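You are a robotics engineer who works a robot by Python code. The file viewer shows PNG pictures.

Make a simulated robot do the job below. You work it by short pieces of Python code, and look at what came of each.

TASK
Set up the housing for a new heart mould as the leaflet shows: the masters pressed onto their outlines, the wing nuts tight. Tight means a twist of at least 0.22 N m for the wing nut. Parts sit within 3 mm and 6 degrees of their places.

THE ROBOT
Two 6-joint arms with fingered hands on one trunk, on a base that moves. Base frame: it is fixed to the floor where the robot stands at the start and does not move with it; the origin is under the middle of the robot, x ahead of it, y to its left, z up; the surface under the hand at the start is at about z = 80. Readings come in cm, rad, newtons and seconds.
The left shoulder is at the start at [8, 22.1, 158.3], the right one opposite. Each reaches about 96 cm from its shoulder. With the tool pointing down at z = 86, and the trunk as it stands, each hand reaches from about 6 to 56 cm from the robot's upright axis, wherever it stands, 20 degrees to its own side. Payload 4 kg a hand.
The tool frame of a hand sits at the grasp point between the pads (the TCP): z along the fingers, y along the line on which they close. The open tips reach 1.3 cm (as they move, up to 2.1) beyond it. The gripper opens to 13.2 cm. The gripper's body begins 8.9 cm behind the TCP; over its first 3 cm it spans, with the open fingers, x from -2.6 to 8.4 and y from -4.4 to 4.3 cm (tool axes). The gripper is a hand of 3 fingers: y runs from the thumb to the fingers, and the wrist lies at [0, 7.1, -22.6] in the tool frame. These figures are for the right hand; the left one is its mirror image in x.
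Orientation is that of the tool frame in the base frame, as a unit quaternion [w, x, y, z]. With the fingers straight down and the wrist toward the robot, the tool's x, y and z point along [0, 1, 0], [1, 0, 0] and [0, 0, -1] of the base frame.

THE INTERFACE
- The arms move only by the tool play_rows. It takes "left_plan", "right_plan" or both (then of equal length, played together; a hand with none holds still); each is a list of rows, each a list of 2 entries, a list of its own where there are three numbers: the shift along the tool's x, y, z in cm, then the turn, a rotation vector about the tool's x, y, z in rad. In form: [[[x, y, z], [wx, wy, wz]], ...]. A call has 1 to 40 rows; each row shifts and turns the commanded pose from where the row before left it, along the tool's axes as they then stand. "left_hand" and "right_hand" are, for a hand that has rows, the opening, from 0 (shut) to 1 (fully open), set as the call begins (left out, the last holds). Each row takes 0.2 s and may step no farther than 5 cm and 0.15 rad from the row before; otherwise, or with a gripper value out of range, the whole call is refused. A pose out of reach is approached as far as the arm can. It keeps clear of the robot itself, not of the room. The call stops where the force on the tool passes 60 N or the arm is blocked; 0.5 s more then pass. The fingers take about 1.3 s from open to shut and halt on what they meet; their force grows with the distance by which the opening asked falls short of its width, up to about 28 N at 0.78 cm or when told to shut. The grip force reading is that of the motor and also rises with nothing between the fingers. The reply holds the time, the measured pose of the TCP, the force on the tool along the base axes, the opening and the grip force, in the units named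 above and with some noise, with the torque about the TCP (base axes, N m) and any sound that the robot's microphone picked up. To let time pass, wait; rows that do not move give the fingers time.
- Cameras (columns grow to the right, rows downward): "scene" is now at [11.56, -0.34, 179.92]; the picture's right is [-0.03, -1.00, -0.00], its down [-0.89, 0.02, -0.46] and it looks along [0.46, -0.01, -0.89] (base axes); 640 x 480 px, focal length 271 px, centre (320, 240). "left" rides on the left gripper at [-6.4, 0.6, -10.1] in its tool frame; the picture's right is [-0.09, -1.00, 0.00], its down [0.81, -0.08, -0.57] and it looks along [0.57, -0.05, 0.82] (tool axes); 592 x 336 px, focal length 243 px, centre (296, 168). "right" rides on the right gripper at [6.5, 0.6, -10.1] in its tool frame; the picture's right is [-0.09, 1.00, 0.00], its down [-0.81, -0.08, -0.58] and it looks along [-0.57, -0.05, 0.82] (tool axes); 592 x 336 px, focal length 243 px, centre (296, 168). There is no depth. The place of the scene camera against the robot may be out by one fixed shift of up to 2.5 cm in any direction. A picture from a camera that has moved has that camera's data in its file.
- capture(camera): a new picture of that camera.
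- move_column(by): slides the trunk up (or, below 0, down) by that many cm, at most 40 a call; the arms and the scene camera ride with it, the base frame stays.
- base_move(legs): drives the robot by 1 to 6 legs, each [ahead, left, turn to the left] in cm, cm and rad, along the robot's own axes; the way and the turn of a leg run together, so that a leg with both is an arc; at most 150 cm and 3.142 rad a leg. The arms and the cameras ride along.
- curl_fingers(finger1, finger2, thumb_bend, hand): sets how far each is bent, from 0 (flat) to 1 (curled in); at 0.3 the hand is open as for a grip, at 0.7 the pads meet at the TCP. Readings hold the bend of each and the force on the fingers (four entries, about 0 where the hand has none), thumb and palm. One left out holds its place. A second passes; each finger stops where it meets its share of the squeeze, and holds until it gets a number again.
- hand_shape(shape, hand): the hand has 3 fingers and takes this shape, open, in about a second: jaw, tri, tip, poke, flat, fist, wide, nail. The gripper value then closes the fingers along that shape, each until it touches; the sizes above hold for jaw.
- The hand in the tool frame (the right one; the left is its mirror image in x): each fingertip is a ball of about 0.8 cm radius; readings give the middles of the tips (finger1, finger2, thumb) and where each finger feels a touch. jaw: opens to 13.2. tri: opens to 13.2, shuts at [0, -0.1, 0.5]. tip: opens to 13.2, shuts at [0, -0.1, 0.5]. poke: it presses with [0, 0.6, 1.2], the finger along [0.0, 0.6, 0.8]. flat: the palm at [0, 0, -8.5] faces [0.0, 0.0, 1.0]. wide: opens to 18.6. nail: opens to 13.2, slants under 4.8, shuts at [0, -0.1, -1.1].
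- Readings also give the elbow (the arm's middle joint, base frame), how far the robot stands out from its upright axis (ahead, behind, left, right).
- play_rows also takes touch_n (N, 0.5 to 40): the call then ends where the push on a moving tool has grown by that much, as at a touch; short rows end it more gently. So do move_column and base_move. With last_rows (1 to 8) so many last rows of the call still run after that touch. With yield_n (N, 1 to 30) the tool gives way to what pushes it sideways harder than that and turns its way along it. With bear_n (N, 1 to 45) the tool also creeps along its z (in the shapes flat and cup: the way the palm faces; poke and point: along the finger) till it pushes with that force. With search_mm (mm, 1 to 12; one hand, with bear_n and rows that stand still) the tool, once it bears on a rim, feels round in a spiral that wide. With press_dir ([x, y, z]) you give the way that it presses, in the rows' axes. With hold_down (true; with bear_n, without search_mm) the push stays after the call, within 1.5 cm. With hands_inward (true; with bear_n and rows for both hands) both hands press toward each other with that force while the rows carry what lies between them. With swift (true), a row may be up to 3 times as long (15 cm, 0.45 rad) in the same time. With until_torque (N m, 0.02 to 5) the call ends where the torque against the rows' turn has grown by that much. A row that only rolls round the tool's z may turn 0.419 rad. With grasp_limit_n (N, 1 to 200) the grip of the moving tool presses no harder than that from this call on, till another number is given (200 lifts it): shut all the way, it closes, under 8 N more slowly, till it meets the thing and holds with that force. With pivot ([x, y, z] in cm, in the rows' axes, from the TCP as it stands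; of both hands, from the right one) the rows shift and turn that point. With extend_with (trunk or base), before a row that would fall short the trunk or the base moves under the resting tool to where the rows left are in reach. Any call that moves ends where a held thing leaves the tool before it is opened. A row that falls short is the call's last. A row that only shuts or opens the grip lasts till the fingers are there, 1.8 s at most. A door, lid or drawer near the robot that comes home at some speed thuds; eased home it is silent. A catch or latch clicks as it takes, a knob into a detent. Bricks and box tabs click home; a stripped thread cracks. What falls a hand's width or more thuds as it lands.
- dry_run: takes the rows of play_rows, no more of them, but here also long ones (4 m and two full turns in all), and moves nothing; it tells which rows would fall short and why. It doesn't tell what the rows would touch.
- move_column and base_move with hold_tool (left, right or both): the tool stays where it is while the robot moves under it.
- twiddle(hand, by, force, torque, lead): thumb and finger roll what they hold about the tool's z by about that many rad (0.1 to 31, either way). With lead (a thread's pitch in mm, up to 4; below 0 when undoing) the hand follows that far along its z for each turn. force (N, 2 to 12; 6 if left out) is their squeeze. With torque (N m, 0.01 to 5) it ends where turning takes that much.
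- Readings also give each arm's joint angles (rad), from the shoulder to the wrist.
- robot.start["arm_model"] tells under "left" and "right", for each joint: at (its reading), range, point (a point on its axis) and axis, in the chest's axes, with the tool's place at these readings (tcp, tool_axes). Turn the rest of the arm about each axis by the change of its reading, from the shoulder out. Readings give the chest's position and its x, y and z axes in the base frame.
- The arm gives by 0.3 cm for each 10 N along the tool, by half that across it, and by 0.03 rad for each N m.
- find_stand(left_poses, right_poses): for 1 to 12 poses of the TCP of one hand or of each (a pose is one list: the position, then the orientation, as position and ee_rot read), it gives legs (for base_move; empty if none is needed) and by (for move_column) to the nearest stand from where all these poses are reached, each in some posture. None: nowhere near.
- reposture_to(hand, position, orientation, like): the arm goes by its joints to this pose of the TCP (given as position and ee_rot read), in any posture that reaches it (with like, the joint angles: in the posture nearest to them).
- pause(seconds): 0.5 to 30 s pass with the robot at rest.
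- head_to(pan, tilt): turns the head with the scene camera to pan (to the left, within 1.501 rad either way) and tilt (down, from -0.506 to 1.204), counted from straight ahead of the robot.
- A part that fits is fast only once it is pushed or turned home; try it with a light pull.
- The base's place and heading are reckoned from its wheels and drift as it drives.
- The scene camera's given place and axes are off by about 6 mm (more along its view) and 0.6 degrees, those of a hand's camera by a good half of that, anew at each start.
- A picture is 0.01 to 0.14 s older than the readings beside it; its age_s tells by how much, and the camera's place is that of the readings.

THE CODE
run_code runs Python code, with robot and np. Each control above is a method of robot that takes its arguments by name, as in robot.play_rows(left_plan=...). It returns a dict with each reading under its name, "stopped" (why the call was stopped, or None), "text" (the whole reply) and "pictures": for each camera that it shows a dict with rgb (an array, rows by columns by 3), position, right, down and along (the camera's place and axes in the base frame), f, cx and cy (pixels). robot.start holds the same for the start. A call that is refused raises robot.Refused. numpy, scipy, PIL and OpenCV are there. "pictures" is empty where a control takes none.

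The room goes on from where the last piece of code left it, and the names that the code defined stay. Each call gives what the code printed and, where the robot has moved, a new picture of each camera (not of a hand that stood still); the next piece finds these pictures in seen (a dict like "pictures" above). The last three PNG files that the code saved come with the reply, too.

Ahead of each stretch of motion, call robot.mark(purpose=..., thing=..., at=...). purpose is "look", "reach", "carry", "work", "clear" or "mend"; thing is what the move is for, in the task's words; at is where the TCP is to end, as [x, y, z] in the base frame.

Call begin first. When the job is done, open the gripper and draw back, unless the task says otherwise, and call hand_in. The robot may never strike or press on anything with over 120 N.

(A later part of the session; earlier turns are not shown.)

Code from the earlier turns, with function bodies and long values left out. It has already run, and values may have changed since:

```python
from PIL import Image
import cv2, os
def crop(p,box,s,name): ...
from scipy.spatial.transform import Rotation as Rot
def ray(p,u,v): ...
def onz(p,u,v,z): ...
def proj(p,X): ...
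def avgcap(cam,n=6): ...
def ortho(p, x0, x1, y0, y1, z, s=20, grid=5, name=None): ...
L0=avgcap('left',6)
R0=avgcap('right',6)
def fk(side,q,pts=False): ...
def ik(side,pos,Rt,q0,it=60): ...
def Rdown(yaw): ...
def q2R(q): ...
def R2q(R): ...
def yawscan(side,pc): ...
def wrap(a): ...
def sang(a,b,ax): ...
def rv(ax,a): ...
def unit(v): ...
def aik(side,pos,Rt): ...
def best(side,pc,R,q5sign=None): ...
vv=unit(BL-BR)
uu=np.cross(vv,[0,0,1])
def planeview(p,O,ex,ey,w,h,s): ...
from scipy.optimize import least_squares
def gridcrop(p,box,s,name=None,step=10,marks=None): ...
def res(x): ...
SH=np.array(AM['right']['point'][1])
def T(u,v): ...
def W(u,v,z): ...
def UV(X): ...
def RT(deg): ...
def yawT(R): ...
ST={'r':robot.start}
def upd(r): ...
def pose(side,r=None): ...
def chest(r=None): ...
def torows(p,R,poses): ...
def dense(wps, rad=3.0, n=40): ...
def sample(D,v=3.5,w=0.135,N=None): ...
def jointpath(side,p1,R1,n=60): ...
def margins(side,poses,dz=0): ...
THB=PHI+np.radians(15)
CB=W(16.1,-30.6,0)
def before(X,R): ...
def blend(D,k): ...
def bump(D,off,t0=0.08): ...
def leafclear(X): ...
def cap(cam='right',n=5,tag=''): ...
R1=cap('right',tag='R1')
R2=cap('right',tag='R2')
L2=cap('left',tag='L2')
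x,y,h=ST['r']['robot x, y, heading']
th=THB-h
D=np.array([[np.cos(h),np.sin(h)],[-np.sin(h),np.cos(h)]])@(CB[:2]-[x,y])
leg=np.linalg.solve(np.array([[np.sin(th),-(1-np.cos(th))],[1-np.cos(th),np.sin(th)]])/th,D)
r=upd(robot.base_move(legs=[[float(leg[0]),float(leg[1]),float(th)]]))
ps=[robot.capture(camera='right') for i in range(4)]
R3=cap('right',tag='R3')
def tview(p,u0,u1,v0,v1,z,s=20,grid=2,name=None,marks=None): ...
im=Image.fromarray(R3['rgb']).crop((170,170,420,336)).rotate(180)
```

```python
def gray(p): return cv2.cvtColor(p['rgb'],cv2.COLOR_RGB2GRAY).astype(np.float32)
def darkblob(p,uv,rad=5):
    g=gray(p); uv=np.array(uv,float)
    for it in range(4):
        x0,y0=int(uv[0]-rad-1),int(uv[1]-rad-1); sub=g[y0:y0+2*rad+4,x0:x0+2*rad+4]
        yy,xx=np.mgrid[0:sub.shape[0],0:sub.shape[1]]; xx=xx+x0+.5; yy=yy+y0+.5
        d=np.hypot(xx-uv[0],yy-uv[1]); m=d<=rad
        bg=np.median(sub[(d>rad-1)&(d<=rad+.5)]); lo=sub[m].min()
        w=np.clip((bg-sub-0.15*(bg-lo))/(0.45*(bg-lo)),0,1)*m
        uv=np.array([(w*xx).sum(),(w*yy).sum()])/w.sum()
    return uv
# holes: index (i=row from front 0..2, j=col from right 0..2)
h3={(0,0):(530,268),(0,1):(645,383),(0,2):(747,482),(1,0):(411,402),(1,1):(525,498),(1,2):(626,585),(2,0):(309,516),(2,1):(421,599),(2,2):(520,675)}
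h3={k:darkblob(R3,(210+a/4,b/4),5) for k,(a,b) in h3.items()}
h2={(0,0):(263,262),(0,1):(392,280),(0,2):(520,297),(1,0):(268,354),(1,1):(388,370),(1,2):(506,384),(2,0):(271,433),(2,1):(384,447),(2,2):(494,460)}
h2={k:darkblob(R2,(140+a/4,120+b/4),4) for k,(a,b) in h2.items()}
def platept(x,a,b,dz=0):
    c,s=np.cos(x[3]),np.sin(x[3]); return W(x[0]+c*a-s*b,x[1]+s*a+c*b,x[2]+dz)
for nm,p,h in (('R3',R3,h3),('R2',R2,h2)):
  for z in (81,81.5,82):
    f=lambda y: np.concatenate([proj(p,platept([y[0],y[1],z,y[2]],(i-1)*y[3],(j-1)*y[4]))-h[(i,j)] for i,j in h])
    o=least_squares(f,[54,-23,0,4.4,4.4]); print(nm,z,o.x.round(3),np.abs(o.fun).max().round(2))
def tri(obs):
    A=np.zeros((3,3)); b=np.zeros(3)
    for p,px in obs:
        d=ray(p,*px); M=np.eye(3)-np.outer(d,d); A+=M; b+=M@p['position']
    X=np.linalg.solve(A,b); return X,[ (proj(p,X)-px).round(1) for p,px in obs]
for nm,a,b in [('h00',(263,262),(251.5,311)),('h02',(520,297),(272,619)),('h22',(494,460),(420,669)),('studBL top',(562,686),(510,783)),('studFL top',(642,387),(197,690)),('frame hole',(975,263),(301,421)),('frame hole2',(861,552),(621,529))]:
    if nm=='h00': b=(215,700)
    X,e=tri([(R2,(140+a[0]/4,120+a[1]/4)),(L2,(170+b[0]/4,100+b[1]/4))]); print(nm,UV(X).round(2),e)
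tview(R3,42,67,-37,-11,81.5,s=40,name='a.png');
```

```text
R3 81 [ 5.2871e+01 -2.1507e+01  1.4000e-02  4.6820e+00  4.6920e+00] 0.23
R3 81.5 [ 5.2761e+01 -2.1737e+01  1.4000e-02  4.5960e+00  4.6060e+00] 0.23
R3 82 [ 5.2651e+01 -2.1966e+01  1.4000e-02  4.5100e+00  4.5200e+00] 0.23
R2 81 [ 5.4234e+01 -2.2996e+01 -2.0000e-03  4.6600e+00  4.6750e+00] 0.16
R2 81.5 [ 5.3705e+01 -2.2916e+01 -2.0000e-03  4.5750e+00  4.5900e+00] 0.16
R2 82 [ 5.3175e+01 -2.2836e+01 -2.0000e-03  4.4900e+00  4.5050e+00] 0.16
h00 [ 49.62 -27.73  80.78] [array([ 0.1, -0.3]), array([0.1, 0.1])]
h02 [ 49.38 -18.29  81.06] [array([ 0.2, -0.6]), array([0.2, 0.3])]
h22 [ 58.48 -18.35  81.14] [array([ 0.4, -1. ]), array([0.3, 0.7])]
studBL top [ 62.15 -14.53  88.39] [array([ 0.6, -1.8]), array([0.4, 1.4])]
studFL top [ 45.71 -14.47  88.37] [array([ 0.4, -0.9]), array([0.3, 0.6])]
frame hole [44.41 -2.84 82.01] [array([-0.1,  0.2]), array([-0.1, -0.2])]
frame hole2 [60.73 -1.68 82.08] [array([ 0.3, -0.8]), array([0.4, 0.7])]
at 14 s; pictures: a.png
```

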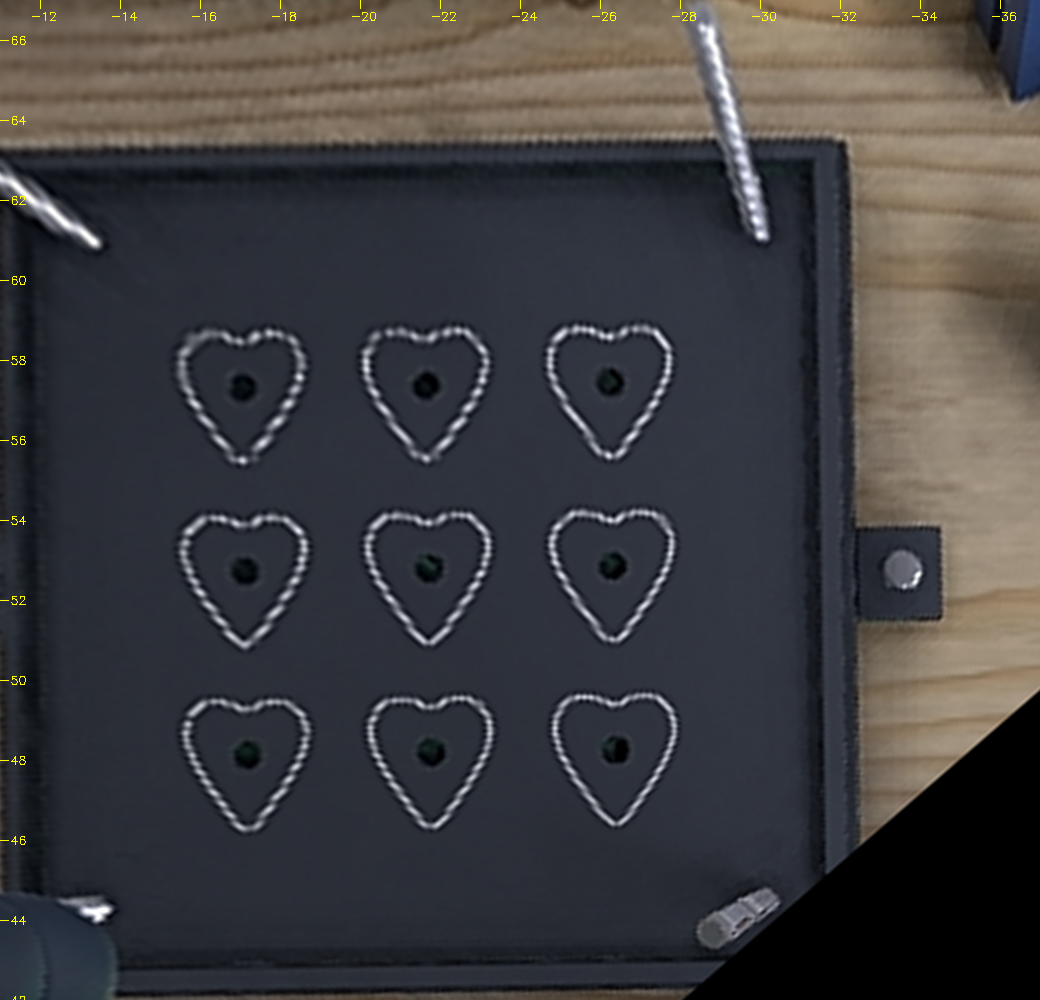

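```python
robot.mark(purpose='reach',thing='masters',at=[float(x) for x in W(73,-41,92)])
r=upd(robot.hand_shape(shape='tip',hand='right'))
print('\n'.join(l for l in r['text'].split('\n') if not l.startswith('left')))
```

```text
t: 14.4
right_position: [57.29, -15.76, 98.22]
right_ee_rot: [0.0, -0.506, 0.863, 0.0]
right_contact_force: [0.4, -0.5, -0.1]
right_wrist_torque: [0.03, 0.0, -0.02]
right_width: 13.18
right_finger_force: 0.1
right_shape: tip
right_bend: [0.3, 0.3, 0.3]
right_finger forces: [0.1, 0.0, 0.0, 0.0, 0.0, 0.1]
right_fingertips: [[1.22, 7.37, 0.5], [-1.19, 7.41, 0.51], [0.05, -7.52, 0.45]]
right_joint angles: [-0.689, -0.215, 0.0, 1.895, -0.702, -1.765, -1.51]
right_elbow: [39.61, -44.95, 120.78]
trunk travel left (down, up): [-83.6, 0.4]
robot x, y, heading: [23.23, -26.03, 0.538]
stands out: [40.5, 29.0, 38.5, 32.1]
chest position: [22.9, -26.02, 158.28]
chest axes: [[0.8561, 0.5168, -0.0007], [-0.5168, 0.8561, -0.0003], [0.0005, 0.0006, 1.0]]
head pan, tilt: [-0.026, 1.086]
at 14 s; pictures: scene
```

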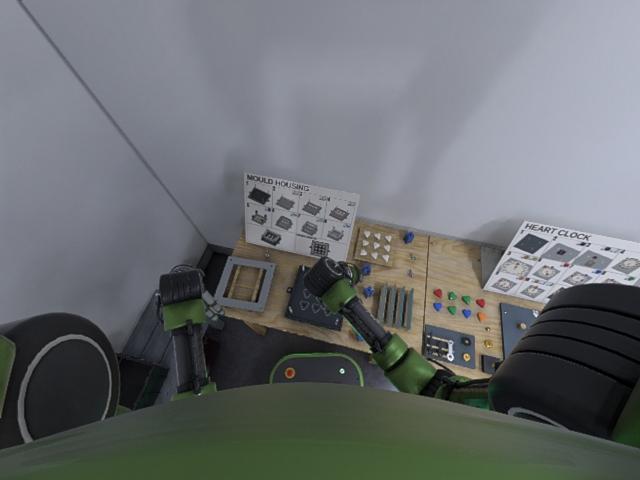

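```python
c,A=chest(); print('shoulder',UV(c+A@SH).round(1))
for nm,px in [('near right',(88,141)),('mid right',(79,164)),('far right',(70,186)),('near mid',(126,161))]:
    print(nm,UV(onz(R3,*px,82.0)).round(1))
print('tray corners',[UV(onz(R3,*px,81.2)).round(1) for px in [(70,107),(194.5,168.5),(45,185.5)]])
print('leaflet BR',UV(onz(R3,225,170,80)).round(1),'postC',UV(onz(R3,167,68.5,85.5)).round(1),'postB',UV(onz(R3,153,144,85.5)).round(1))
def yawrange(side,X,cz,mg=0.05,zs=(0,)):
    c,A=chest(); c=c.copy(); c[2]=cz
    ok=[a for a in range(-130,260,5) if all(best(side,A.T@(X+[0,0,z]-c),A.T@RT(a),-1)[1]>mg for z in zs)]
    runs=[]; 
    for a in ok:
        if runs and a-runs[-1][1]==5: runs[-1][1]=a
        else: runs.append([a,a])
    return runs
for cz in (152,149,146,143,140):
    print(cz,[ (nm,[r_ for r_ in yawrange('right',W(u,v,82),cz,zs=(0,10)) if r_[1]>100 and r_[0]<180]) for nm,u,v in [('tNR',73.3,-43.4),('tFR',82.5,-43.4),('tFL',82.5,-34.2),('pBL',57.4,-17),('pBR',57.4,-26.3),('pFR',48,-26.3),('pFL',48,-17)]])
```

```text
shoulder [ 28.9 -49.9 158.3]
near right [ 74.5 -43.8  82. ]
mid right [ 78.9 -43.8  82. ]
far right [ 83.8 -43.7  82. ]
near mid [ 74.4 -39.3  82. ]
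tray corners [array([ 71.9, -47. ,  81.2]), array([ 70.4, -32. ,  81.2]), array([ 87.2, -46.8,  81.2])]
leaflet BR [ 68.8 -28.4  80. ] postC [ 58.3 -39.3  85.5] postB [ 66.6 -37.2  85.5]
152 [('tNR', [[75, 180]]), ('tFR', [[100, 175]]), ('tFL', [[125, 185]]), ('pBL', [[120, 220]]), ('pBR', [[115, 210]]), ('pFR', [[130, 220]]), ('pFL', [[135, 230]])]
149 [('tNR', [[85, 180]]), ('tFR', [[80, 175]]), ('tFL', [[105, 185]]), ('pBL', [[125, 220]]), ('pBR', [[120, 210]]), ('pFR', [[135, 220]]), ('pFL', [[140, 230]])]
146 [('tNR', [[90, 175]]), ('tFR', [[75, 175]]), ('tFL', [[85, 185]]), ('pBL', [[135, 220]]), ('pBR', [[130, 210]]), ('pFR', [[140, 220]]), ('pFL', [[145, 230]])]
143 [('tNR', [[95, 175]]), ('tFR', [[85, 175]]), ('tFL', [[90, 185]]), ('pBL', [[140, 215]]), ('pBR', [[135, 210]]), ('pFR', [[150, 220]]), ('pFL', [[155, 230]])]
140 [('tNR', [[105, 175]]), ('tFR', [[90, 175]]), ('tFL', [[95, 185]]), ('pBL', [[145, 215]]), ('pBR', [[140, 210]]), ('pFR', [[155, 220]]), ('pFL', [[160, 230]])]
at 14 s; pictures: none, as the robot has not moved
```

```python
def orth(M): U,_,V=np.linalg.svd(M); return U@V
def camR(p): return orth(np.stack([p['right'],p['down'],p['along']],1))
TCR={'right':orth(np.stack([[-0.0925,0.9957,0],np.cross([-0.5726,-0.0533,0.8181],[-0.0925,0.9957,0]),[-0.5726,-0.0533,0.8181]],1))}
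TCP_={'right':np.array([6.47,0.58,-10.14]),'left':np.array([-6.44,0.58,-10.1])}
TCR['left']=orth(Rdown(0).T@camR(L0))
def toolof(p,side):
    R=camR(p)@TCR[side].T; return np.array(p['position'])-R@TCP_[side],R
PAIRS=[]
def tp(side):
    p=robot.capture(camera=side)['pictures'][side]; return toolof(p,side)
def brief(r,side='right'):
    p,R=tp(side); PAIRS.append((side,pose(side,r),(p,R)))
    tilt=np.degrees([R[:,2]@uu,R[:,2]@vv])
    print('t%.1f %s uvz'%(r['t'],side),UV(p).round(2),'yaw %.1f'%(yawT(R)%360),'tilt',tilt.round(2),'F',UV(np.array(r[side+'_contact_force'])).round(1),'w',r[side+'_width'],'gf',r[side+'_finger_force'],'stop:',r['stopped'])
    std={k for k in r if k not in ('text','pictures','stopped')}
    for l in r['text'].split('\n'):
        if l.split(':')[0] not in robot.start and 'joints allow' not in l and l.strip(): print('   >',l)
def plan(side,wps,v=3.5,w=0.135,rad=3.0,N=None,start=None):
    s=start or tp(side); ps=sample(dense([s]+list(wps),rad),v,w,N); return s,ps,torows(*s,ps)
def go(side,wps,hand=None,v=3.5,w=0.135,rad=3.0,N=None,check=True,extra=0,quiet=False,**kw):
    s,ps,rows=plan(side,wps,v,w,rad,N)
    rows=rows+[[[0,0,0],[0,0,0]]]*extra
    if check:
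        t=robot.dry_run(**{side+'_plan':rows})['text']
        if 'every row is in reach' not in t: print(t); print(margins(side,ps)); raise Exception('not in reach')
    a={side+'_plan':rows}
    if hand is not None: a[side+'_hand']=float(hand)
    r=upd(robot.play_rows(**a,**kw))
    if not quiet: brief(r,side)
    return r
def mark(purpose,thing,X): robot.mark(purpose=purpose,thing=thing,at=[round(float(x),2) for x in X])
mark('reach','master 1',W(74.5,-43.8,92))
r=go('right',[(W(74.5,-43.8,101),RT(160))])
print(r['pictures'].keys())
R4=cap('right',tag='R4')
r=upd(robot.move_column(by=-9)); brief(r); brief(r,'left')
R5=cap('right',tag='R5'); L4=cap('left',tag='L4')
gridcrop(R5,(170,50,430,260),4,'a.png',step=20);
```

```text
t16.8 right uvz [ 74.67 -43.6  101.03] yaw 159.9 tilt [-0.09  0.2 ] F [0.3 0.4 0.3] w 13.18 gf 0.0 stop: None
dict_keys([])
t18.5 right uvz [ 74.73 -43.53  91.91] yaw 159.9 tilt [-0.03  0.1 ] F [ 0.1 -1.1 -0.2] w 13.18 gf 0.0 stop: None
t18.5 left uvz [38.55  8.56 93.88] yaw 236.4 tilt [-0.45 -0.18] F [-0.7 -0.   0.9] w 13.22 gf 0.1 stop: None
at 18 s; pictures: scene, right, left, a.png
```

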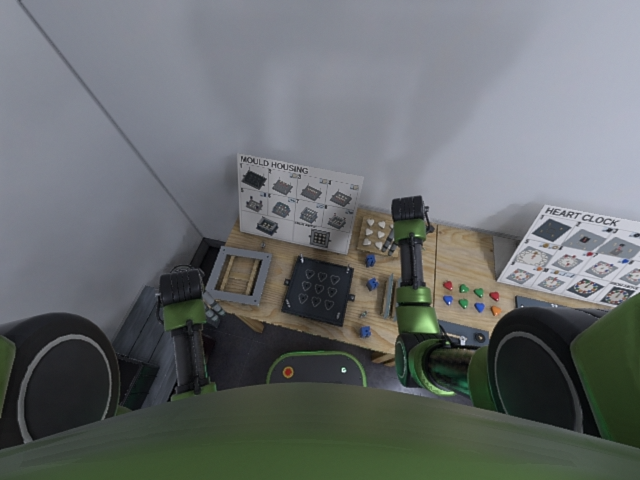

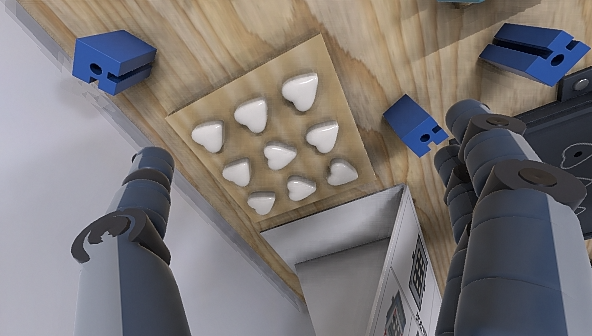

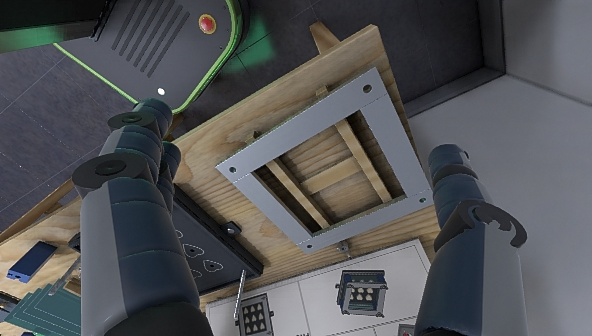

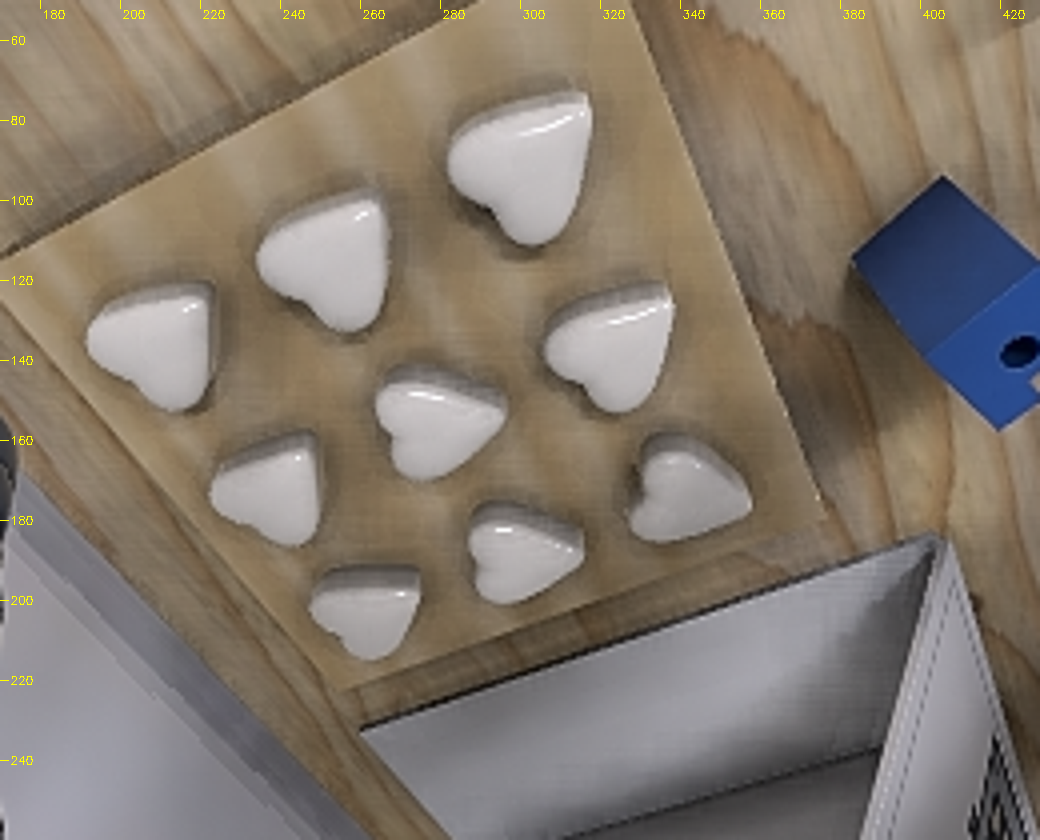

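```python
from scipy.ndimage import map_coordinates, gaussian_filter
def samp(img,uv): return map_coordinates(img,[uv[...,1]-.5,uv[...,0]-.5],order=1,mode='nearest')
# outline of the heart on the plate (polar about the hole), heart frame: a = toward the lobes, b = left
xp=[52.761,-21.737,81.5,0.014]; g=gray(R3)
TH=np.radians(np.arange(0,360,5)); rs=np.arange(0.8,2.25,0.01); acc=0
for i in range(3):
    for j in range(3):
        a=(i-1)*4.6+rs[None]*np.cos(TH)[:,None]; b=(j-1)*4.6+rs[None]*np.sin(TH)[:,None]
        c_,s_=np.cos(xp[3]),np.sin(xp[3])
        X=(xp[0]+c_*a-s_*b)[...,None]*uu+(xp[1]+s_*a+c_*b)[...,None]*vv+[0,0,xp[2]]
        acc=acc+samp(g,proj(R3,X))
acc=acc-np.median(acc); w=np.clip(acc-0.5*acc.max(1,keepdims=True),0,None); RO=(w*rs).sum(1)/w.sum(1)
RO=(RO+np.roll(RO[::-1],1))/2; print(RO[:37].round(2))
# feature matches on the table plane
sift=cv2.SIFT_create(contrastThreshold=0.008,edgeThreshold=8)
def planematch(pa,pb,z,box,s=12,tol=1.0):
    ia=tview(pa,*box,z,s=s,grid=0); ib=tview(pb,*box,z,s=s,grid=0)
    def prep(i):
        hsv=cv2.cvtColor(i,cv2.COLOR_RGB2HSV); m=((hsv[...,0]>8)&(hsv[...,0]<28)&(hsv[...,1]>40)&(hsv[...,2]>60)).astype(np.uint8)
        g=cv2.cvtColor(i,cv2.COLOR_RGB2GRAY).astype(np.float32); g=gaussian_filter(g,.8)-gaussian_filter(g,5)
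        return g,cv2.erode(m,np.ones((9,9),np.uint8))
    ga,ma=prep(ia); gb,mb=prep(ib); h=int(1.5*s); sr=int(tol*s); out=[]
    for y in range(h+sr,ga.shape[0]-h-sr,h):
        for x in range(h+sr,ga.shape[1]-h-sr,h):
            if ma[y-h:y+h,x-h:x+h].min()==0 or mb[y-h:y+h,x-h:x+h].min()==0: continue
            c=cv2.matchTemplate(gb[y-h-sr:y+h+sr,x-h-sr:x+h+sr],ga[y-h:y+h,x-h:x+h],cv2.TM_CCOEFF_NORMED)
            k=np.unravel_index(c.argmax(),c.shape)
            if c.max()<0.75 or min(k)==0 or max(k)==2*sr: continue
            n=c[k[0]-1:k[0]+2,k[1]-1:k[1]+2]
            H=-np.array([[n[1,0]-2*n[1,1]+n[1,2],(n[2,2]+n[0,0]-n[0,2]-n[2,0])/4],[(n[2,2]+n[0,0]-n[0,2]-n[2,0])/4,n[0,1]-2*n[1,1]+n[2,1]]])
            ev=np.linalg.eigvalsh(H)
            if ev[0]<0.002: continue
            d=np.linalg.solve(H,[(n[1,2]-n[1,0])/2,(n[2,1]-n[0,1])/2])
            if np.abs(d).max()>1: continue
            Xa=W(box[1]-y/s,box[3]-x/s,z); Xb=W(box[1]-(y+k[0]-sr+d[1])/s,box[3]-(x+k[1]-sr+d[0])/s,z)
            out.append((proj(pa,Xa),proj(pb,Xb),UV(Xa)[:2],UV(Xb-Xa)[:2],np.linalg.cholesky(H/ev[1]).T))
    return out
for a,b in ((R4,R5),(R3,R4),(R3,R5)):
    m=planematch(a,b,80,(40,92,-62,-20)); print(len(m),np.median([x[3] for x in m],0).round(2) if m else None)
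tview(R5,69,89,-49,-30,82,s=45,name='a.png',grid=1);
```

```text
[1.17 1.18 1.24 1.32 1.41 1.49 1.57 1.64 1.68 1.7  1.71 1.7  1.67 1.64
 1.6  1.53 1.47 1.41 1.36 1.31 1.28 1.25 1.22 1.21 1.2  1.2  1.21 1.23
 1.24 1.28 1.31 1.39 1.46 1.55 1.68 1.77 1.82]
34 [0.   0.06]
8 [-0.37  0.18]
7 [-0.36  0.22]
at 18 s; pictures: a.png
```

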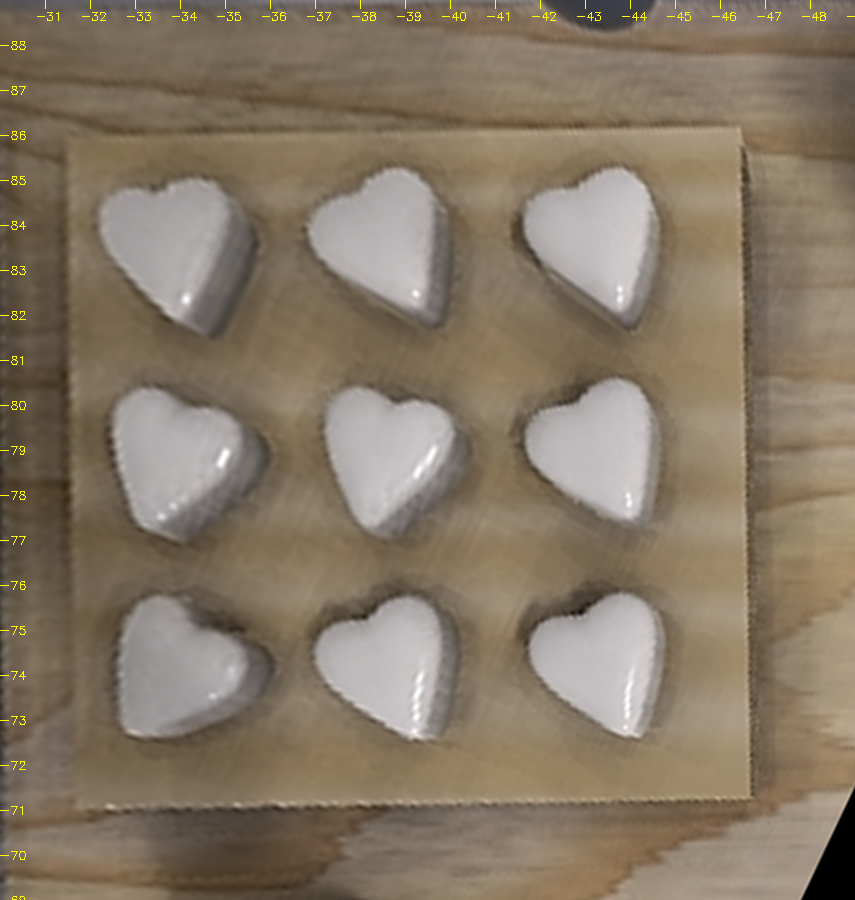

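```python
from scipy.interpolate import CubicSpline
cs=CubicSpline(np.r_[TH,2*np.pi],np.r_[RO,RO[0]],bc_type='periodic')
tt=np.linspace(0,2*np.pi,720,endpoint=False); OC=np.stack([cs(tt)*np.cos(tt),cs(tt)*np.sin(tt)],1)
sl=np.r_[0,np.cumsum(np.linalg.norm(np.diff(np.vstack([OC,OC[:1]]),axis=0),axis=1))]
q=np.linspace(0,sl[-1],72,endpoint=False); OC=np.stack([np.interp(q,sl[:-1],OC[:,k]) for k in (0,1)],1)
def normals(C):
    t=np.roll(C,-1,0)-np.roll(C,1,0); t/=np.linalg.norm(t,axis=1,keepdims=True); return np.stack([t[:,1],-t[:,0]],1)
ON=normals(OC)
def heart3d(sh):
    d0,H,hs,k=sh[:4]   # inset, height, straight side height, top shrink
    base=OC-ON*d0; L=[]
    for z,s in [(0,1),(hs,1)]+[(hs+(H-hs)*np.sin(a),1-k*(1-np.cos(a))) for a in np.radians([20,40,60,80])]:
        L.append(np.c_[base*s,np.full(len(base),z)])
    return np.array(L)
def objW(P,u,v,z,yaw):
    c,s=np.cos(yaw),np.sin(yaw)
    return (u+c*P[...,0]-s*P[...,1])[...,None]*uu+(v+s*P[...,0]+c*P[...,1])[...,None]*vv+(z+P[...,2])[...,None]*np.array([0,0,1.])
def silhouette(uv):
    # uv: layers x n x 2 ; for every outline index take the layer farthest out along the picture normal
    n=normals(uv[1]); 
    if ((uv[1]-uv[1].mean(0))*n).sum()<0: n=-n
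    k=(uv*n[None]).sum(-1).argmax(0); return k,n
def edgefind(img,pts,n,rng=2.5,sign=-1):
    t=np.arange(-rng,rng+.01,.1); S=pts[:,None]+n[:,None]*t[None,:,None]
    tg=np.stack([-n[:,1],n[:,0]],1)
    g=sum(samp(img,S+n[:,None]*.5+tg[:,None]*e)-samp(img,S-n[:,None]*.5+tg[:,None]*e) for e in (-.6,0,.6))/3
    g=np.abs(g) if sign==0 else g*sign
    g2=g*np.exp(-.5*(t/(rng*1.2))**2); k=g2.argmax(1); 
    w=np.clip(g-0.7*g[np.arange(len(k)),k][:,None],0,None)*(np.abs(t[None]-t[k][:,None])<1.0)
    return (w*t).sum(1)/np.maximum(w.sum(1),1e-9),g[np.arange(len(k)),k]
def white(p):
    f=p['rgb'].astype(np.float32); return f[...,2]-0.62*f[...,0]
MP={}
init={(0,0):(74.3,-43.5,28),(0,1):(74.3,-38.9,25),(0,2):(74.2,-34.3,-35),(1,0):(78.9,-43.5,30),(1,1):(78.9,-38.9,-15),(1,2):(78.8,-34.3,-22),(2,0):(83.5,-43.5,25),(2,1):(83.5,-38.9,30),(2,2):(83.4,-34.3,8)}
keys=list(init); x=np.r_[0.08,1.1,0.6,0.2,81.1,np.array([[a,b,np.radians(c)] for a,b,c in init.values()]).ravel()]
views=[R5,R4]
for it,rng in enumerate([4,3,3,2,2,1.5]):
    obs=[]
    for p in views:
        img=white(p)
        for m,kk in enumerate(keys):
            uv=proj(p,objW(heart3d(x),x[5+3*m],x[6+3*m],x[4],x[7+3*m])); k,n=silhouette(uv); pts=uv[k,np.arange(len(k))]
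            t,gs=edgefind(img,pts,n,rng); obs.append((p,m,k,n,pts+n*t[:,None],np.clip(gs/12,0,1)))
    def f(x):
        Hh=heart3d(x); r=[]
        for p,m,k,n,e,w in obs:
            uv=proj(p,objW(Hh[k,np.arange(len(k))],x[5+3*m],x[6+3*m],x[4],x[7+3*m])); r.append(((uv-e)*n).sum(1)*w)
        return np.r_[np.concatenate(r),(x[3]-.2)*10,(x[2]-.7)*3]
    o=least_squares(f,x,loss='soft_l1',f_scale=.3); x=o.x
print(x[:5].round(3),np.sqrt(np.mean(o.fun**2)))
for m,kk in enumerate(keys): MP[kk]=x[5+3*m:8+3*m].copy(); print(kk,MP[kk][:2].round(2),np.degrees(MP[kk][2]).round(1))
HS=x[:4].copy(); ZT=x[4]
def hsil(p,u,v,z,yaw):
    uv=proj(p,objW(heart3d(HS),u,v,z,yaw)); k,n=silhouette(uv); pts=uv[k,np.arange(len(k))]; return np.vstack([pts,pts[:1]])
gridcrop(R5,(185,65,365,220),6,'a.png',step=20,marks=[hsil(R5,*MP[k][:2],ZT,MP[k][2]) for k in keys]);
```

```text
[1.0400e-01 1.9700e-01 3.0000e-03 2.0000e-01 8.2833e+01] 0.3820321715914602
(0, 0) [ 74.18 -43.63] 21.5
(0, 1) [ 74.11 -39.07] 23.4
(0, 2) [ 74.01 -34.48] -31.9
(1, 0) [ 78.71 -43.55] 25.9
(1, 1) [ 78.66 -38.99] -12.7
(1, 2) [ 78.59 -34.43] -18.8
(2, 0) [ 83.26 -43.5 ] 19.9
(2, 1) [ 83.21 -38.95] 28.4
(2, 2) [ 83.14 -34.38] 8.9
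at 18 s; pictures: a.png
```

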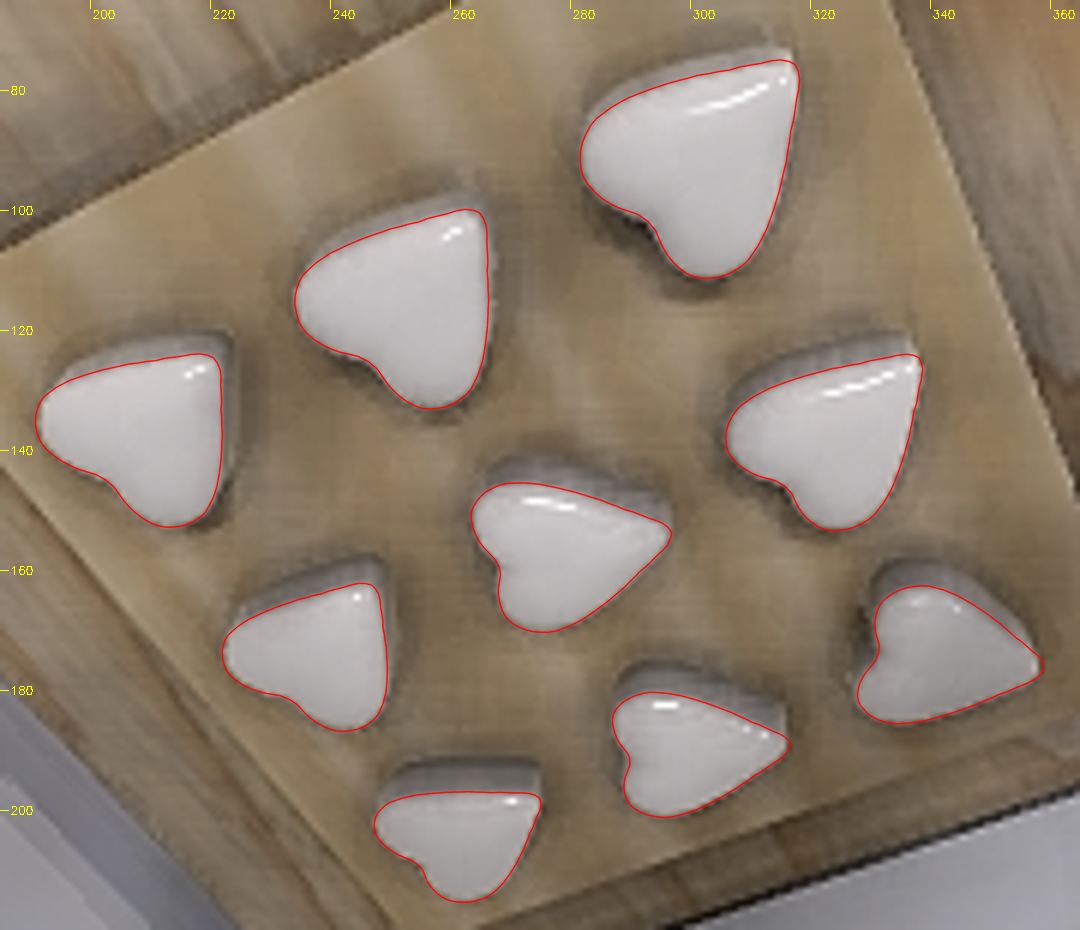

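```python
CAL={'right':np.zeros(6),'left':np.zeros(6)}   # camera mount correction in the tool frame: shift, rotation
def toolcam(side,cal=None):
    cal=CAL[side] if cal is None else cal
    R=Rot.from_rotvec(cal[3:]).as_matrix()@TCR[side]
    return dict(position=TCP_[side]+cal[:3],right=R[:,0],down=R[:,1],along=R[:,2],f=243.1,cx=296.,cy=168.)
def cor(p,cal=None):
    side=p['cam']; t,R=toolof(p,side); c=toolcam(side,cal); q=dict(p)
    q['position']=t+R@c['position']
    for k in ('right','down','along'): q[k]=R@c[k]
    q['t']=t; q['R']=R
    return q
def sphere_sil(c,X,r,n=40):
    d=X-c['position']; L=np.linalg.norm(d); d=d/L; a=unit(np.cross(d,c['down'])); b=np.cross(d,a); t=np.linspace(0,2*np.pi,n+1)
    return proj(c,X-d*r*r/L+r*np.sqrt(1-r*r/L/L)*(np.cos(t)[:,None]*a+np.sin(t)[:,None]*b))
c=toolcam('right'); tips=np.array(ST['r']['right_fingertips'])
mk=[sphere_sil(c,t,0.8) for t in tips]
a=gridcrop(R5,(115,130,195,210),7,marks=mk); b=gridcrop(R5,(420,90,520,190),5.6,marks=mk)
Image.fromarray(np.hstack([a,b[:560]])).save('a.png')
d=np.array([ (R1_.T@(a_[0]-p1_)).tolist()+Rot.from_matrix(R1_.T@a_[1]).as_rotvec().tolist() for s_,a_,(p1_,R1_) in PAIRS if s_=='right']); print(d.round(3))
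```

```text
[[ 0.017  0.024  0.016 -0.     0.    -0.   ]
 [ 0.134  0.037 -0.122 -0.     0.    -0.   ]]
at 18 s; pictures: a.png
```

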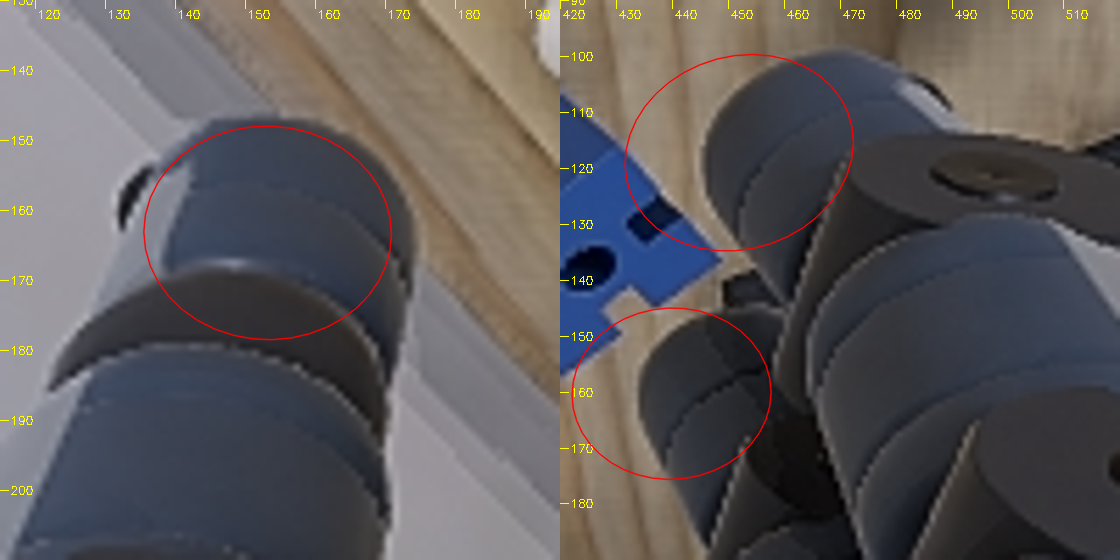

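```python
def flat(ins): return np.c_[OC-ON*ins,np.zeros(len(OC))]
def outn(uv):
    n=normals(uv); return -n if ((uv-uv.mean(0))*n).sum()<0 else n
def topedges(p,X,rng,img=None):
    uv=proj(p,X); n=outn(uv); img=white(p) if img is None else img
    t,gs=edgefind(img,uv,n,rng)
    # far side (true silhouette) counts fully, near side (a shading edge) less
    c=X.mean(0); d=c-p['position']; d[2]=0; lean=np.linalg.norm(d)/abs(c[2]-p['position'][2])
    dn=unit(proj(p,c+unit(d)*.1)-proj(p,c)); near=np.clip(-(n@dn)*lean/0.15,0,1)
    inside=(uv[:,0]>3)&(uv[:,0]<589)&(uv[:,1]>3)&(uv[:,1]<333)
    br=samp(gray(p),uv-n*2.0)
    return n,uv+n*t[:,None],np.clip(gs/15,0,1)*(1-0.75*near)*inside*(br>105)
# fingertip silhouettes (open hand)
def tipedges(p,c,X,r,a0,a1,rng,shift=(0,0)):
    uv=sphere_sil(c,X,r,72)[:-1]; n=outn(uv); ang=np.degrees(np.arctan2(-n[:,1],n[:,0]))%360
    k=np.where((ang>=a0)&(ang<=a1))[0]; t,gs=edgefind(p['rgb'][...,0].astype(np.float32),uv[k]+shift,n[k],rng,sign=1)
    return X,k,n[k],uv[k]+shift+n[k]*t[:,None],np.clip(gs/20,0,1)
BA=dict(tips=[],holes=[],wood=[],mast=[])
c=toolcam('right')
BA['tips']=[tipedges(R5,c,tips[2],.8,0,110,4,(3.3,-1)),tipedges(R5,c,tips[0],.8,80,200,4,(14.5,-1)),tipedges(R5,c,tips[1],.8,95,200,4,(12,0))]
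X0=dict(cal=np.zeros(6),zt=[80.],plate=[52.76,-21.74,81.5,0.014,4.6],tray=[78.66,-38.99,82.8,0.012,4.56,0.1],myaw=[MP[k][2] for k in keys],rt=[0.8])
def pack(d): return np.concatenate([np.ravel(d[k]) for k in X0])
def unpack(x):
    d={};i=0
    for k in X0: n=len(X0[k]); d[k]=x[i:i+n]; i+=n
    return d
def hole(d,i,j): return platept(d['plate'],(i-1)*d['plate'][4],(j-1)*d['plate'][4])
def mpos(d,i,j): return UV(platept(d['tray'],(i-1)*d['tray'][4],(j-1)*d['tray'][4]))
def resid(x,parts=False):
    d=unpack(x); cache={}; out={}
    def C(p):
        if id(p) not in cache: cache[id(p)]=cor(p,d['cal'])
        return cache[id(p)]
    c=toolcam('right',d['cal'])
    out['tips']=[((sphere_sil(c,X,d['rt'][0],72)[k]-e)*n).sum(1)*w*0.25 for X,k,n,e,w in BA['tips']]
    out['holes']=[(proj(C(p),hole(d,*k))-px)*2 for p,k,px in BA['holes']]
    out['wood']=[Lw@(UV(onz(C(pa),*a,d['zt'][0])-onz(C(pb),*b,d['zt'][0]))[:2])*10 for pa,pb,a,b,Lw in BA['wood']]
    F=flat(d['tray'][5])
    out['mast']=[((proj(C(p),objW(F,*mpos(d,*k),d['myaw'][keys.index(k)]))-e)*n).sum(1)*w*0.5 for p,k,n,e,w in BA['mast']]
    out['prior']=[d['cal'][:3]/0.35*.3,d['cal'][3:]/0.006*.3,(d['rt']-0.8)/0.05*.3]
    out={k:np.concatenate(v) for k,v in out.items() if len(v)}
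    return out if parts else np.concatenate(list(out.values()))
def solve(x):
    o=least_squares(resid,x,loss='soft_l1',f_scale=.4,x_scale='jac'); d=unpack(o.x)
    sd=unpack(np.sqrt(np.diag(np.linalg.pinv(o.jac.T@o.jac)))*.3)
    for k in d:
        if k!='myaw': print(k,d[k].round(4).tolist(),'+-',sd[k].round(4).tolist())
    print({k:(len(v),round(float(np.sqrt(np.mean(v**2))),2)) for k,v in resid(o.x,True).items()})
    return o.x,d
for a,b in ((R4,R5),(R3,R4),(R3,R5)):
    BA['wood']+=[(a,b,m[0],m[1],m[4]) for m in planematch(a,b,80,(40,92,-62,-20)) if not (70<m[2][0]<87.5 and -48<m[2][1]<-30)]
BA['holes']=[(R3,k,v) for k,v in h3.items()]
xx=pack(X0); d=unpack(xx)
for it in range(3):
    BA['mast']=[]
    for p,ks in ((R5,keys),(R4,keys))+(((R3,[(0,0),(1,0),(2,0)]),) if it else ()):
        for k in ks: BA['mast'].append((p,k)+topedges(cor(p,d['cal']),objW(flat(d['tray'][5]),*mpos(d,*k),d['myaw'][keys.index(k)]),3 if p is R3 else 2))
    xx,d=solve(xx)
c4=cor(R4,d['cal']); gridcrop(R4,(100,0,592,260),2.4,'a.png',step=20,marks=[proj(c4,hole(d,i,j)) for i in range(3) for j in range(3)]);
```

```text
cal [-0.166, -0.4258, 0.3559, 0.0017, -0.0016, -0.0059] +- [0.0193, 0.0165, 0.0551, 0.0006, 0.0007, 0.0005]
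zt [80.16] +- [0.0589]
plate [51.5218, -25.3269, 88.6574, 0.0206, 3.3117] +- [0.0141, 0.0228, 0.0131, 0.0014, 0.0088]
tray [79.1172, -38.9005, 82.4677, 0.0206, 4.5639, 0.111] +- [0.02, 0.0321, 0.0686, 0.0009, 0.01, 0.0046]
rt [0.7791] +- [0.0283]
{'tips': (68, 0.09), 'holes': (18, 0.19), 'wood': (68, 0.38), 'mast': (1296, 0.11), 'prior': (7, 0.23)}
cal [-0.1754, -0.4458, 0.3376, 0.0007, 0.0001, -0.0065] +- [0.0192, 0.0158, 0.0552, 0.0005, 0.0006, 0.0004]
zt [80.1255] +- [0.0587]
plate [50.8702, -26.6723, 91.5606, 0.0209, 2.8131] +- [0.0132, 0.0225, 0.0128, 0.0013, 0.0085]
tray [79.0402, -39.0171, 82.6524, 0.0209, 4.5242, 0.1197] +- [0.0119, 0.0199, 0.0577, 0.0008, 0.0054, 0.0039]
rt [0.7782] +- [0.0284]
{'tips': (68, 0.09), 'holes': (18, 0.18), 'wood': (68, 0.4), 'mast': (1512, 0.12), 'prior': (7, 0.23)}
cal [-0.176, -0.4463, 0.3364, 0.0006, 0.0002, -0.0065] +- [0.0192, 0.0158, 0.0553, 0.0005, 0.0006, 0.0004]
zt [80.1258] +- [0.0587]
plate [214.2328, 318.0364, -659.0375, 0.0208, 131.773] +- [0.4376, 0.5051, 0.2557, 0.0013, 0.1618]
tray [79.0361, -39.024, 82.6635, 0.021, 4.5218, 0.1211] +- [0.0119, 0.0199, 0.0576, 0.0008, 0.0054, 0.0039]
rt [0.7781] +- [0.0284]
{'tips': (68, 0.09), 'holes': (18, 0.18), 'wood': (68, 0.4), 'mast': (1512, 0.11), 'prior': (7, 0.23)}
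at 18 s; pictures: a.png
```

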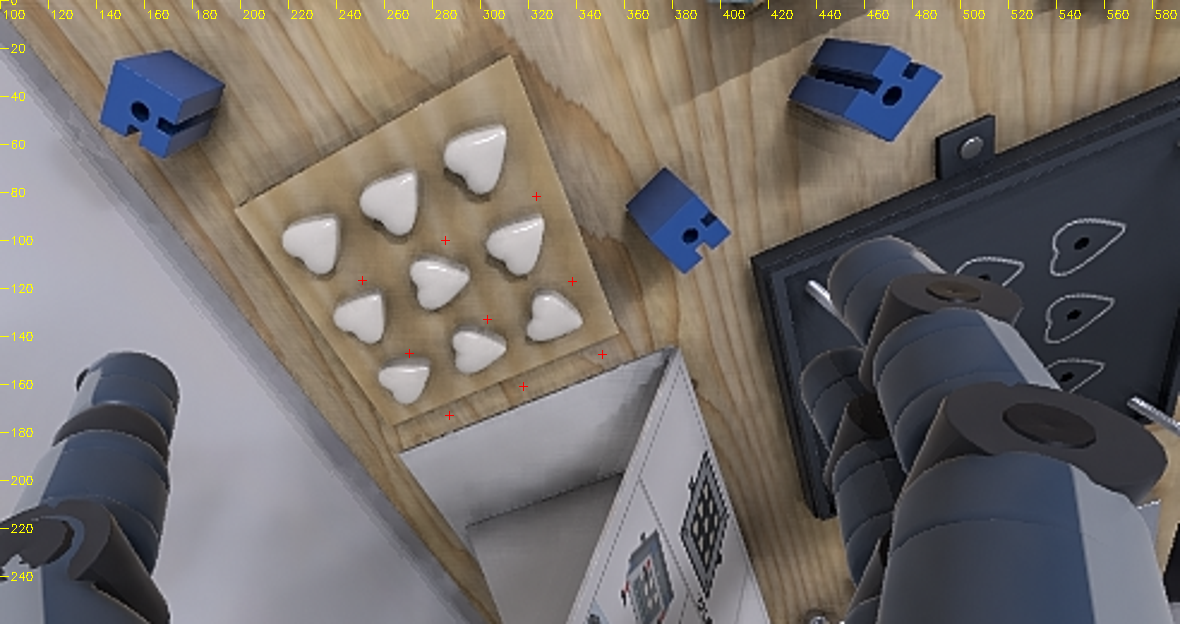

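```python
for k,px in {(0,0):(550.4,101.3),(0,1):(547.5,131),(0,2):(544.6,156.7)}.items(): BA['holes'].append((R4,k,darkblob(R4,px,4)))
d['plate'][:]=[52.9,-21.7,81.4,0.02,4.55]
c5=cor(R5,d['cal']); print([(k,proj(c5,hole(d,*k)).round(1)) for k in keys], darkblob(R5,(578,155),5))
xx,d=solve(pack(d))
print([(k,proj(cor(R5,d['cal']),hole(d,*k)).round(1)) for k in keys if k[0]==1])
print(np.degrees(d['myaw']-d['plate'][3]).round(1))
CAL['right']=d['cal'].copy()
```

```text
[((0, 0), array([631.9, 136.8])), ((0, 1), array([619.9, 172. ])), ((0, 2), array([609.9, 201.2])), ((1, 0), array([574.3, 155. ])), ((1, 1), array([567.9, 187. ])), ((1, 2), array([562.6, 213.8])), ((2, 0), array([522. , 171.5])), ((2, 1), array([520.4, 200.7])), ((2, 2), array([519. , 225.4]))] [578.22657683 154.29410994]
cal [-0.1816, -0.443, 0.3348, 0.0009, 0.0006, -0.0067] +- [0.0191, 0.0158, 0.0552, 0.0005, 0.0006, 0.0003]
zt [80.1241] +- [0.0587]
plate [52.9478, -22.2861, 82.0023, 0.0212, 4.4548] +- [0.0152, 0.0179, 0.0608, 0.0013, 0.0075]
tray [79.0345, -39.0272, 82.6657, 0.0212, 4.5203, 0.1219] +- [0.0118, 0.0198, 0.0576, 0.0008, 0.0053, 0.0039]
rt [0.7778] +- [0.0284]
{'tips': (68, 0.09), 'holes': (24, 0.25), 'wood': (68, 0.41), 'mast': (1512, 0.11), 'prior': (7, 0.23)}
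[((1, 0), array([580.5, 154.7])), ((1, 1), array([573.6, 187.1])), ((1, 2), array([567.8, 214. ]))]
[ 20.7  22.2 -34.1  25.8 -13.6 -19.1  20.3  27.9   8.1]
at 18 s; pictures: none, as the robot has not moved
```

```python
from scipy.interpolate import splprep, splev
HC=OC-ON*0.10; tck,_=splprep(np.vstack([HC,HC[:1]]).T,s=0,per=True); HD=np.array(splev(np.linspace(0,1,600,endpoint=False),tck)).T
def r2(a): c,s=np.cos(a),np.sin(a); return np.array([[c,-s],[s,c]])
def grip(g,off,r=0.8):
    # heart frame -> tool xy ; tool y heading g, tool x heading g+90 ; off = peg's tool-x
    ey=np.array([np.cos(np.radians(g)),np.sin(np.radians(g))]); ex=np.array([-ey[1],ey[0]])
    P=np.c_[HD@ex+off,HD@ey]; out=[]
    for x0,sg in ((1.2,1),(-1.2,1),(0,-1)):
        dx=P[:,0]-x0; m=np.abs(dx)<r
        if not m.any(): return None
        y=sg*P[m,1]+np.sqrt(r*r-dx[m]**2); k=y.argmax()
        out.append((sg*y[k],np.degrees(np.arcsin(dx[m][k]/r)),P[m][k]))
    return out,ex,ey
def clear(g,off,nb,op=0.3):
    o,ex,ey=grip(g,off); yf=max(o[0][0],o[1][0])+op; yt=o[2][0]-op
    B=[ex*(x-off)+ey*y for x,y in ((1.2,yf),(-1.2,yf),(0,yt))]
    return min(np.linalg.norm(HD@r2(a).T+c-b,axis=1).min()-0.8 for c,a in nb for b in B) if nb else 9
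p_=4.5
nbL=[((p_,0),0),((p_,p_),0),((p_,-p_),0),((0,p_),0)]; nbR=nbL[:3]+[((0,-p_),0)]
for g in range(110,205,10):
    best_=[]
    for off in np.arange(-.6,.61,.05):
        t=grip(g,off)
        if t is None: continue
        o=t[0]; cost=max(abs(o[0][1]),abs(o[1][1]))+abs(o[2][1])*1.0+abs(o[0][0]-o[1][0])*20
        best_.append((cost,off,o))
    for cost,off,o in sorted(best_,key=lambda t:t[0])[:1]:
        print(g,'off %.2f'%off,'y',[round(float(a[0]),2) for a in o],'ang',[round(float(a[1])) for a in o],'clear L-first %.2f R-first %.2f'%(clear(g,off,nbL),clear(g,off,nbR)))
```

```text
110 off 0.05 y [1.66, 1.89, -2.33] ang [-12, 18, -8] clear L-first -0.18 R-first -0.09
120 off 0.15 y [1.81, 1.73, -2.39] ang [-10, 18, -1] clear L-first -0.14 R-first 0.29
130 off -0.15 y [1.96, 1.72, -2.4] ang [-13, 16, -6] clear L-first 0.24 R-first 0.44
140 off -0.15 y [2.09, 1.64, -2.4] ang [-21, 22, -1] clear L-first 0.54 R-first 0.90
150 off -0.15 y [2.12, 1.6, -2.35] ang [-37, 29, 8] clear L-first 0.61 R-first 0.61
160 off -0.15 y [1.98, 1.59, -2.24] ang [-54, 39, 14] clear L-first 0.18 R-first 0.18
170 off -0.15 y [1.59, 1.64, -2.1] ang [-60, 45, 18] clear L-first -0.14 R-first -0.14
180 off 0.10 y [1.74, 1.46, -1.94] ang [-52, 53, -21] clear L-first -0.25 R-first -0.25
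190 off 0.15 y [1.64, 1.59, -2.1] ang [-45, 60, -18] clear L-first -0.14 R-first -0.14
200 off 0.15 y [1.59, 1.98, -2.24] ang [-39, 54, -14] clear L-first 0.18 R-first 0.18
at 18 s; pictures: none, as the robot has not moved
```

```python
def mpose(k): return np.r_[mpos(d,*k)[:2],d['myaw'][keys.index(k)]]
LEFT=set(keys)
def trayclear(k,g,off,op=0.45):
    m=mpose(k); nb=[(r2(-m[2])@(mpose(j)[:2]-m[:2]),mpose(j)[2]-m[2]) for j in LEFT if j!=k]
    return clear(g,off,nb,op)
def gripose(m,g,off,z):
    o,ex,ey=grip(g,off); ym=((o[0][0]+o[1][0])/2+o[2][0])/2+0.05
    c=m[:2]+r2(m[2])@(ey*ym-ex*off)
    return W(c[0],c[1],z),RT(g+np.degrees(m[2]))
print([(g,round(trayclear((0,0),g,-0.15),2)) for g in (125,130,135,140)])
P1=gripose(mpose((0,0)),135,-0.15,85.5); print(UV(P1[0]),yawT(P1[1]))
mark('reach','master 1',P1[0])
r=go('right',[P1],hand=0.29,v=1.5,extra=1); print(r['right_fingertips'],r['right_bend'])
R6=cap('right',tag='R6'); R6['tips']=np.array(r['right_fingertips'])
c=toolcam('right'); c6=cor(R6)
gridcrop(R6,(180,50,420,260),4,'a.png',step=20,marks=[sphere_sil(c,t,.8) for t in R6['tips']]+[proj(c6,objW(flat(d['tray'][5]),*mpos(d,*k),mpose(k)[2])) for k in keys]);
```

```text
[(125, np.float64(0.4)), (130, np.float64(0.15)), (135, np.float64(-0.1)), (140, np.float64(-0.33))]
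[ 74.75883407 -43.86853966  85.5       ] 156.89141535995248
t20.4 right uvz [ 74.67 -44.    85.43] yaw 157.1 tilt [ 0.23 -0.05] F [ 0.8 -0.1 -0.4] w 3.72 gf 0.1 stop: None
[[1.28, 2.62, 0.52], [-1.18, 2.61, 0.51], [0.04, -2.55, 0.29]] [0.59, 0.59, 0.59]
at 20 s; pictures: scene, right, a.png
```

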